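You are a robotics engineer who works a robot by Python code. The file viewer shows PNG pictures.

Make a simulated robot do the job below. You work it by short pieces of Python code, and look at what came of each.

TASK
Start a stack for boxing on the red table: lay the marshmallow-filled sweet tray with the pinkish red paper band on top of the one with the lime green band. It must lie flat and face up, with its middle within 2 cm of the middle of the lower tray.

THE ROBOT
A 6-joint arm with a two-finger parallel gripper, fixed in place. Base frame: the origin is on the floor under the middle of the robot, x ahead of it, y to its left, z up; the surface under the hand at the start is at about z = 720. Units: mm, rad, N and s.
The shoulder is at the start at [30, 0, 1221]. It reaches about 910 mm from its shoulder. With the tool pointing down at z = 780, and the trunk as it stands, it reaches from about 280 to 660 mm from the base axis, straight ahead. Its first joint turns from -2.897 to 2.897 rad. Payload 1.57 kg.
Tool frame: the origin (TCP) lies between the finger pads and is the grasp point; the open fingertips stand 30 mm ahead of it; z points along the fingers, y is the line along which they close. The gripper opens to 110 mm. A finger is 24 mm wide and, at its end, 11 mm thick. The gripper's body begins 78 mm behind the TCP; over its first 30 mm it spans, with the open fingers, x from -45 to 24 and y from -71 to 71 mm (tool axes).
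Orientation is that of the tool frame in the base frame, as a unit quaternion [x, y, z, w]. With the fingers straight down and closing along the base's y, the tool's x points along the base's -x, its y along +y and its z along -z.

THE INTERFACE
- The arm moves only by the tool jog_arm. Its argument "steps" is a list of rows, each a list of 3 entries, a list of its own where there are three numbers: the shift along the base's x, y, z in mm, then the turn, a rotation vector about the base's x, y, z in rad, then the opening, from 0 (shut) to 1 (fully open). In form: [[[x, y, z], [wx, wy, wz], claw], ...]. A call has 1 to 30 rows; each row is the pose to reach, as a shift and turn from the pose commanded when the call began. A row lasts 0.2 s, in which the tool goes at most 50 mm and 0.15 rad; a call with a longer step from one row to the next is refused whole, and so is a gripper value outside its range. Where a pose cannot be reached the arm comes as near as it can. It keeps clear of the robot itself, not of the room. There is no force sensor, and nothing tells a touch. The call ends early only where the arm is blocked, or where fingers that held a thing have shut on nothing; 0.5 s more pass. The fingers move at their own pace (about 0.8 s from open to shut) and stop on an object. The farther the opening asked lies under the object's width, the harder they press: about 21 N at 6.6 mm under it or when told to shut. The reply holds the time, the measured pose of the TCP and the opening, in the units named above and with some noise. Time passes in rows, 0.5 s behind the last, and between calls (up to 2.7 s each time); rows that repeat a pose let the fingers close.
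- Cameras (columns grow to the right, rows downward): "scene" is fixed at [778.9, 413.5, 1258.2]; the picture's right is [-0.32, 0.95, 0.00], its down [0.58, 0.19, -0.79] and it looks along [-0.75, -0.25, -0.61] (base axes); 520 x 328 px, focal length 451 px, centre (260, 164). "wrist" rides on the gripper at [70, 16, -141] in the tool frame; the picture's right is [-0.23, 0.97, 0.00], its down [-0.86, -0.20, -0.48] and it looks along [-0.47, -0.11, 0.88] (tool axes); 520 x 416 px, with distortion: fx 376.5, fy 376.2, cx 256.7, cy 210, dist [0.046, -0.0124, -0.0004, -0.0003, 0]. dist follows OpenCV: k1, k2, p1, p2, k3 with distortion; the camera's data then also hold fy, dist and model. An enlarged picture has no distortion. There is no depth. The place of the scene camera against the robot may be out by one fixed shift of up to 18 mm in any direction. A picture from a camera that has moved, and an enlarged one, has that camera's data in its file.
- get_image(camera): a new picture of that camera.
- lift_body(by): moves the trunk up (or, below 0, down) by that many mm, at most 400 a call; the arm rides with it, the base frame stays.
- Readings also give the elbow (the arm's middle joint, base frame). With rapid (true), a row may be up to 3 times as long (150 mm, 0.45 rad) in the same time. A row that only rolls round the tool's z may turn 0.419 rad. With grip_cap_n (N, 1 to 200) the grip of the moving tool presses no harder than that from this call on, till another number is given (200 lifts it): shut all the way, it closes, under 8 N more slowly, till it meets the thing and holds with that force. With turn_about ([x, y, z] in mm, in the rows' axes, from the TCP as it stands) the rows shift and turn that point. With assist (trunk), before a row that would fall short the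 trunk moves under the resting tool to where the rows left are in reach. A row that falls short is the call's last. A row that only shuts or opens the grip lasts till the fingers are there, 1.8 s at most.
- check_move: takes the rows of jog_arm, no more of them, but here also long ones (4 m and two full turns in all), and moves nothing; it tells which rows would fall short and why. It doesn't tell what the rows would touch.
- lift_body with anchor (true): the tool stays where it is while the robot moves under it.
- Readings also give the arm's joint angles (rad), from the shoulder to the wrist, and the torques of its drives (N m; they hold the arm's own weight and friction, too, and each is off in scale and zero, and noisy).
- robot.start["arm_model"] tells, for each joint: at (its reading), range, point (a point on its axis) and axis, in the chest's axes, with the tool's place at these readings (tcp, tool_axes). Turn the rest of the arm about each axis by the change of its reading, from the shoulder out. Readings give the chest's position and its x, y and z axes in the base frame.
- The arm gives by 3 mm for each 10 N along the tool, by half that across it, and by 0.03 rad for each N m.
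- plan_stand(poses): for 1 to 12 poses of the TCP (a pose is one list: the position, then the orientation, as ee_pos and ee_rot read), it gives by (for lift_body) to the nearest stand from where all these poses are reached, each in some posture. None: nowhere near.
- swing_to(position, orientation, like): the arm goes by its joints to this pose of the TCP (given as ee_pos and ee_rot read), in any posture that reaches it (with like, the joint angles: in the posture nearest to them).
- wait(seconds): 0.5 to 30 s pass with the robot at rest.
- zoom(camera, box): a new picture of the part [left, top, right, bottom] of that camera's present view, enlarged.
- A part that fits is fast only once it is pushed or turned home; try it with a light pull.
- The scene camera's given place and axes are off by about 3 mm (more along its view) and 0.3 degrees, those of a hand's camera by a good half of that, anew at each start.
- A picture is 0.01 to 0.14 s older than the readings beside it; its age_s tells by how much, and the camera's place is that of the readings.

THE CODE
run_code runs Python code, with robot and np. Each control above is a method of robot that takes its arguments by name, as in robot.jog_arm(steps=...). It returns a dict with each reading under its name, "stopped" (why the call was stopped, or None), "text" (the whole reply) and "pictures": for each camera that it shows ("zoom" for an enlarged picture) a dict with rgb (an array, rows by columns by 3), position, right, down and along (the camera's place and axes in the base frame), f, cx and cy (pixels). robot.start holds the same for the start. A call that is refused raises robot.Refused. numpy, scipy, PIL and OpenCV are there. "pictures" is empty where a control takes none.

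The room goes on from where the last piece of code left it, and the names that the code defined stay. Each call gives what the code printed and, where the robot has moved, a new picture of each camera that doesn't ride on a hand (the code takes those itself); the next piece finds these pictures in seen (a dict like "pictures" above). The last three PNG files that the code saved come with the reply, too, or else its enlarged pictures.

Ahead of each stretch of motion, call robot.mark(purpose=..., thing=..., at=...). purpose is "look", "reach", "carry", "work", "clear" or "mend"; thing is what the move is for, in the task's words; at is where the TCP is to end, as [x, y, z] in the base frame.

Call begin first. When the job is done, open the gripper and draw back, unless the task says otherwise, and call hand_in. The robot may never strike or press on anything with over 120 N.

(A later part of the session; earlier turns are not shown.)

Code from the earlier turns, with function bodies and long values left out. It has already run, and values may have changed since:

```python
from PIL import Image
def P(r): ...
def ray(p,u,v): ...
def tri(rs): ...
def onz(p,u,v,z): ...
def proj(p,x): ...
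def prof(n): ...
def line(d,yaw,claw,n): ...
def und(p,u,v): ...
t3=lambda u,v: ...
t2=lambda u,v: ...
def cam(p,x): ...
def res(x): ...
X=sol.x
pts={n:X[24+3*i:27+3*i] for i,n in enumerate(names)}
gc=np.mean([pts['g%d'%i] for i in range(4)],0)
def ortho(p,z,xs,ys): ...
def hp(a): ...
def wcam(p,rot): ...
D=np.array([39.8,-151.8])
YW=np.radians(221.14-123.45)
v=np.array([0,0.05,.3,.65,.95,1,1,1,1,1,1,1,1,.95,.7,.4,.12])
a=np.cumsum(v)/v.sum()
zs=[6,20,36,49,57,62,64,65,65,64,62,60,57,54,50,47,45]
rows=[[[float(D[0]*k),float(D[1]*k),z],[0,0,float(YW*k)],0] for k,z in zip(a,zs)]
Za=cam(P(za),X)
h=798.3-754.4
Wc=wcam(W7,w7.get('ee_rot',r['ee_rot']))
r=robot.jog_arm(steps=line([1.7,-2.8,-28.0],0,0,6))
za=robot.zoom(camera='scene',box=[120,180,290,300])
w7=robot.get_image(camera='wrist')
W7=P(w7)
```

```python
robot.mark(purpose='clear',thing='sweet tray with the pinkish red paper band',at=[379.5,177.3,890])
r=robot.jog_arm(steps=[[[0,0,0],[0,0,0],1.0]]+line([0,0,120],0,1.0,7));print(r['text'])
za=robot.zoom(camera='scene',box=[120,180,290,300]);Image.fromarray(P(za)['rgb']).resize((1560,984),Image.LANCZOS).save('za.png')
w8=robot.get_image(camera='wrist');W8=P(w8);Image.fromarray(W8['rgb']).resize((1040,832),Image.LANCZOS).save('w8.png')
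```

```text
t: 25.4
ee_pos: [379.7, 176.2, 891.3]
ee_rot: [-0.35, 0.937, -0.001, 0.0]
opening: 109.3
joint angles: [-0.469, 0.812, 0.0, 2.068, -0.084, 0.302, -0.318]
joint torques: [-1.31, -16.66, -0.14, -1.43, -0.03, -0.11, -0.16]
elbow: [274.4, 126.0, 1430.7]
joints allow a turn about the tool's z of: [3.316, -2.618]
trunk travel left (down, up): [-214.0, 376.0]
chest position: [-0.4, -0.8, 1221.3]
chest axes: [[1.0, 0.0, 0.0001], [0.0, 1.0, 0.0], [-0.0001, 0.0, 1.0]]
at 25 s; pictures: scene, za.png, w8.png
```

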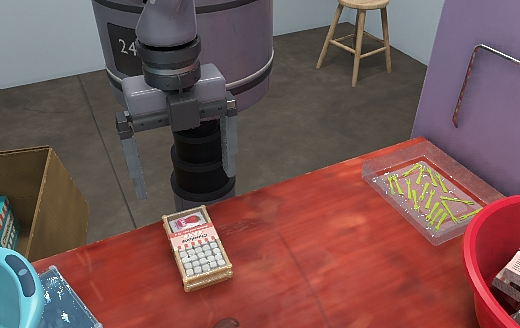

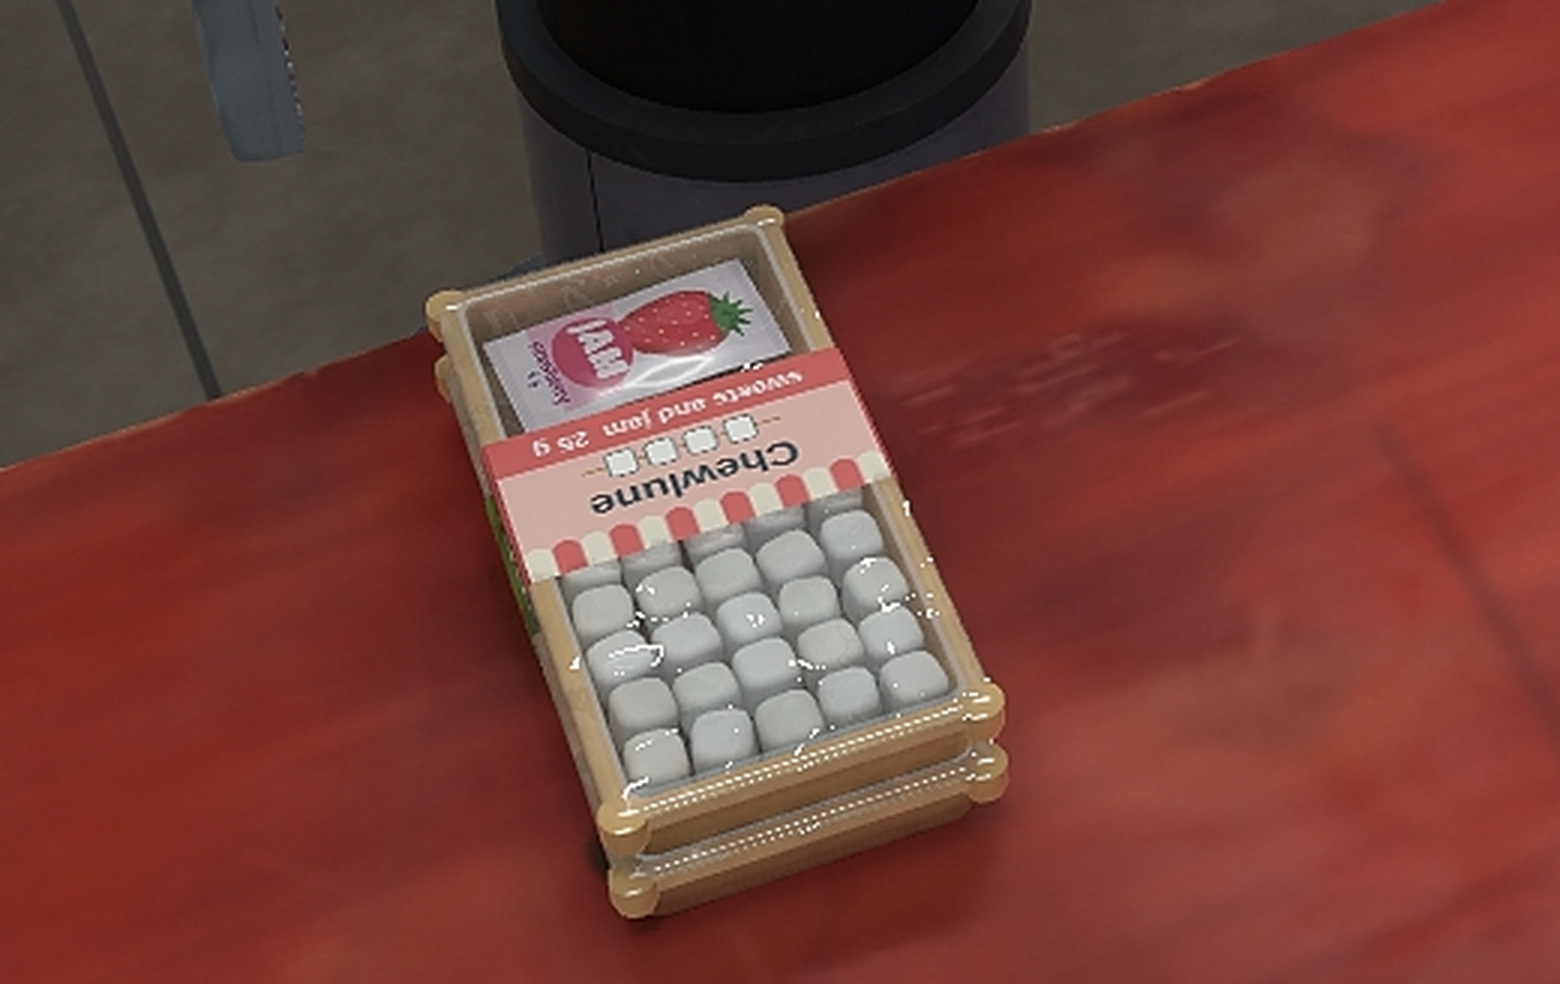

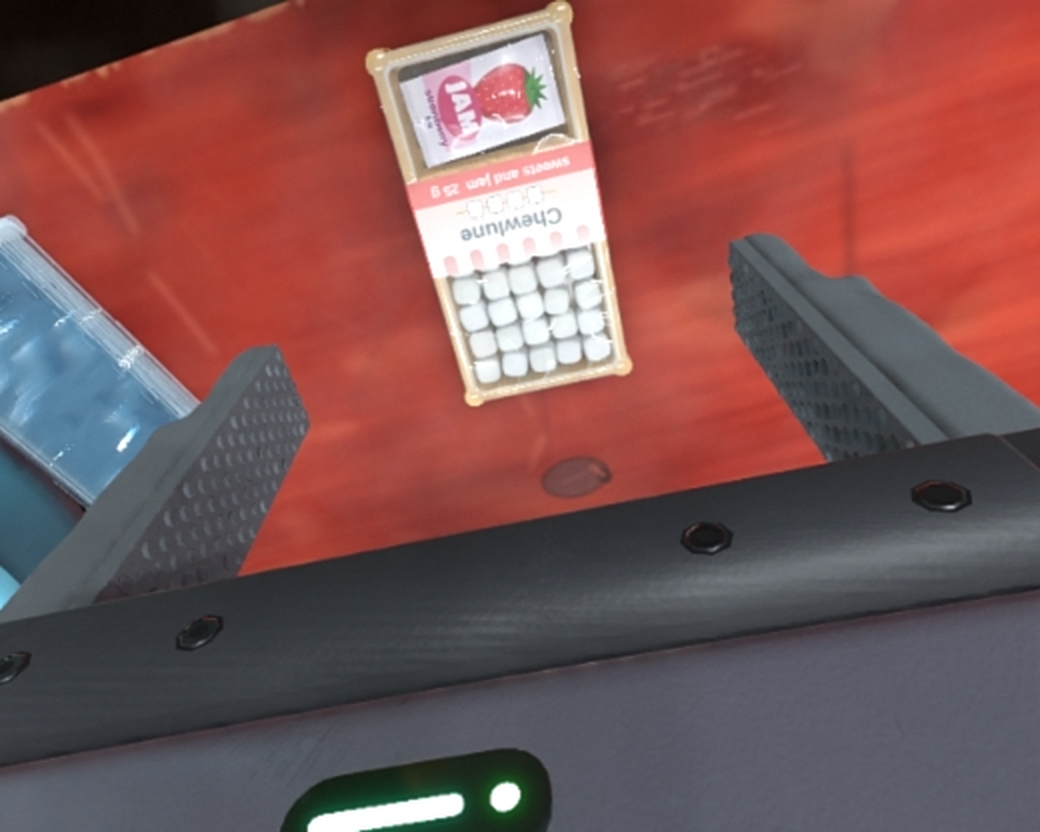

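```python
Za=cam(P(za),X);Wc=wcam(W8,w8.get('ee_rot',r['ee_rot']))
T=np.array([tri([ray(Za,*t3(*a_)),ray(Wc,*und(W8,*t2(*b_)))])[0] for a_,b_ in(((446,304),(378,64)),((763,219),(560,14)),((981,701),(623,366)),((623,817),(475,397)))])
print(T,T.mean(0),gc,np.linalg.norm((T.mean(0)-gc)[:2]))
print(onz(Za,*t3(633,883),734),pts['g3'],onz(Za,*t3(985,765),734),pts['g2'])
```

```text
[[351.9 113.6 752.1]
 [310.6 160.3 751. ]
 [407.7 245.  750.9]
 [448.7 197.8 750.9]] [379.7 179.2 751.2] [378.6 179.5 733.9] 1.1029767392180603
[448.8 198.8 734. ] [448.  198.4 734.1] [407.1 245.7 734. ] [406.7 245.6 734.1]
at 25 s; pictures: none, as the robot has not moved
```

Request:
hand_in()

```text
Handed in.
```

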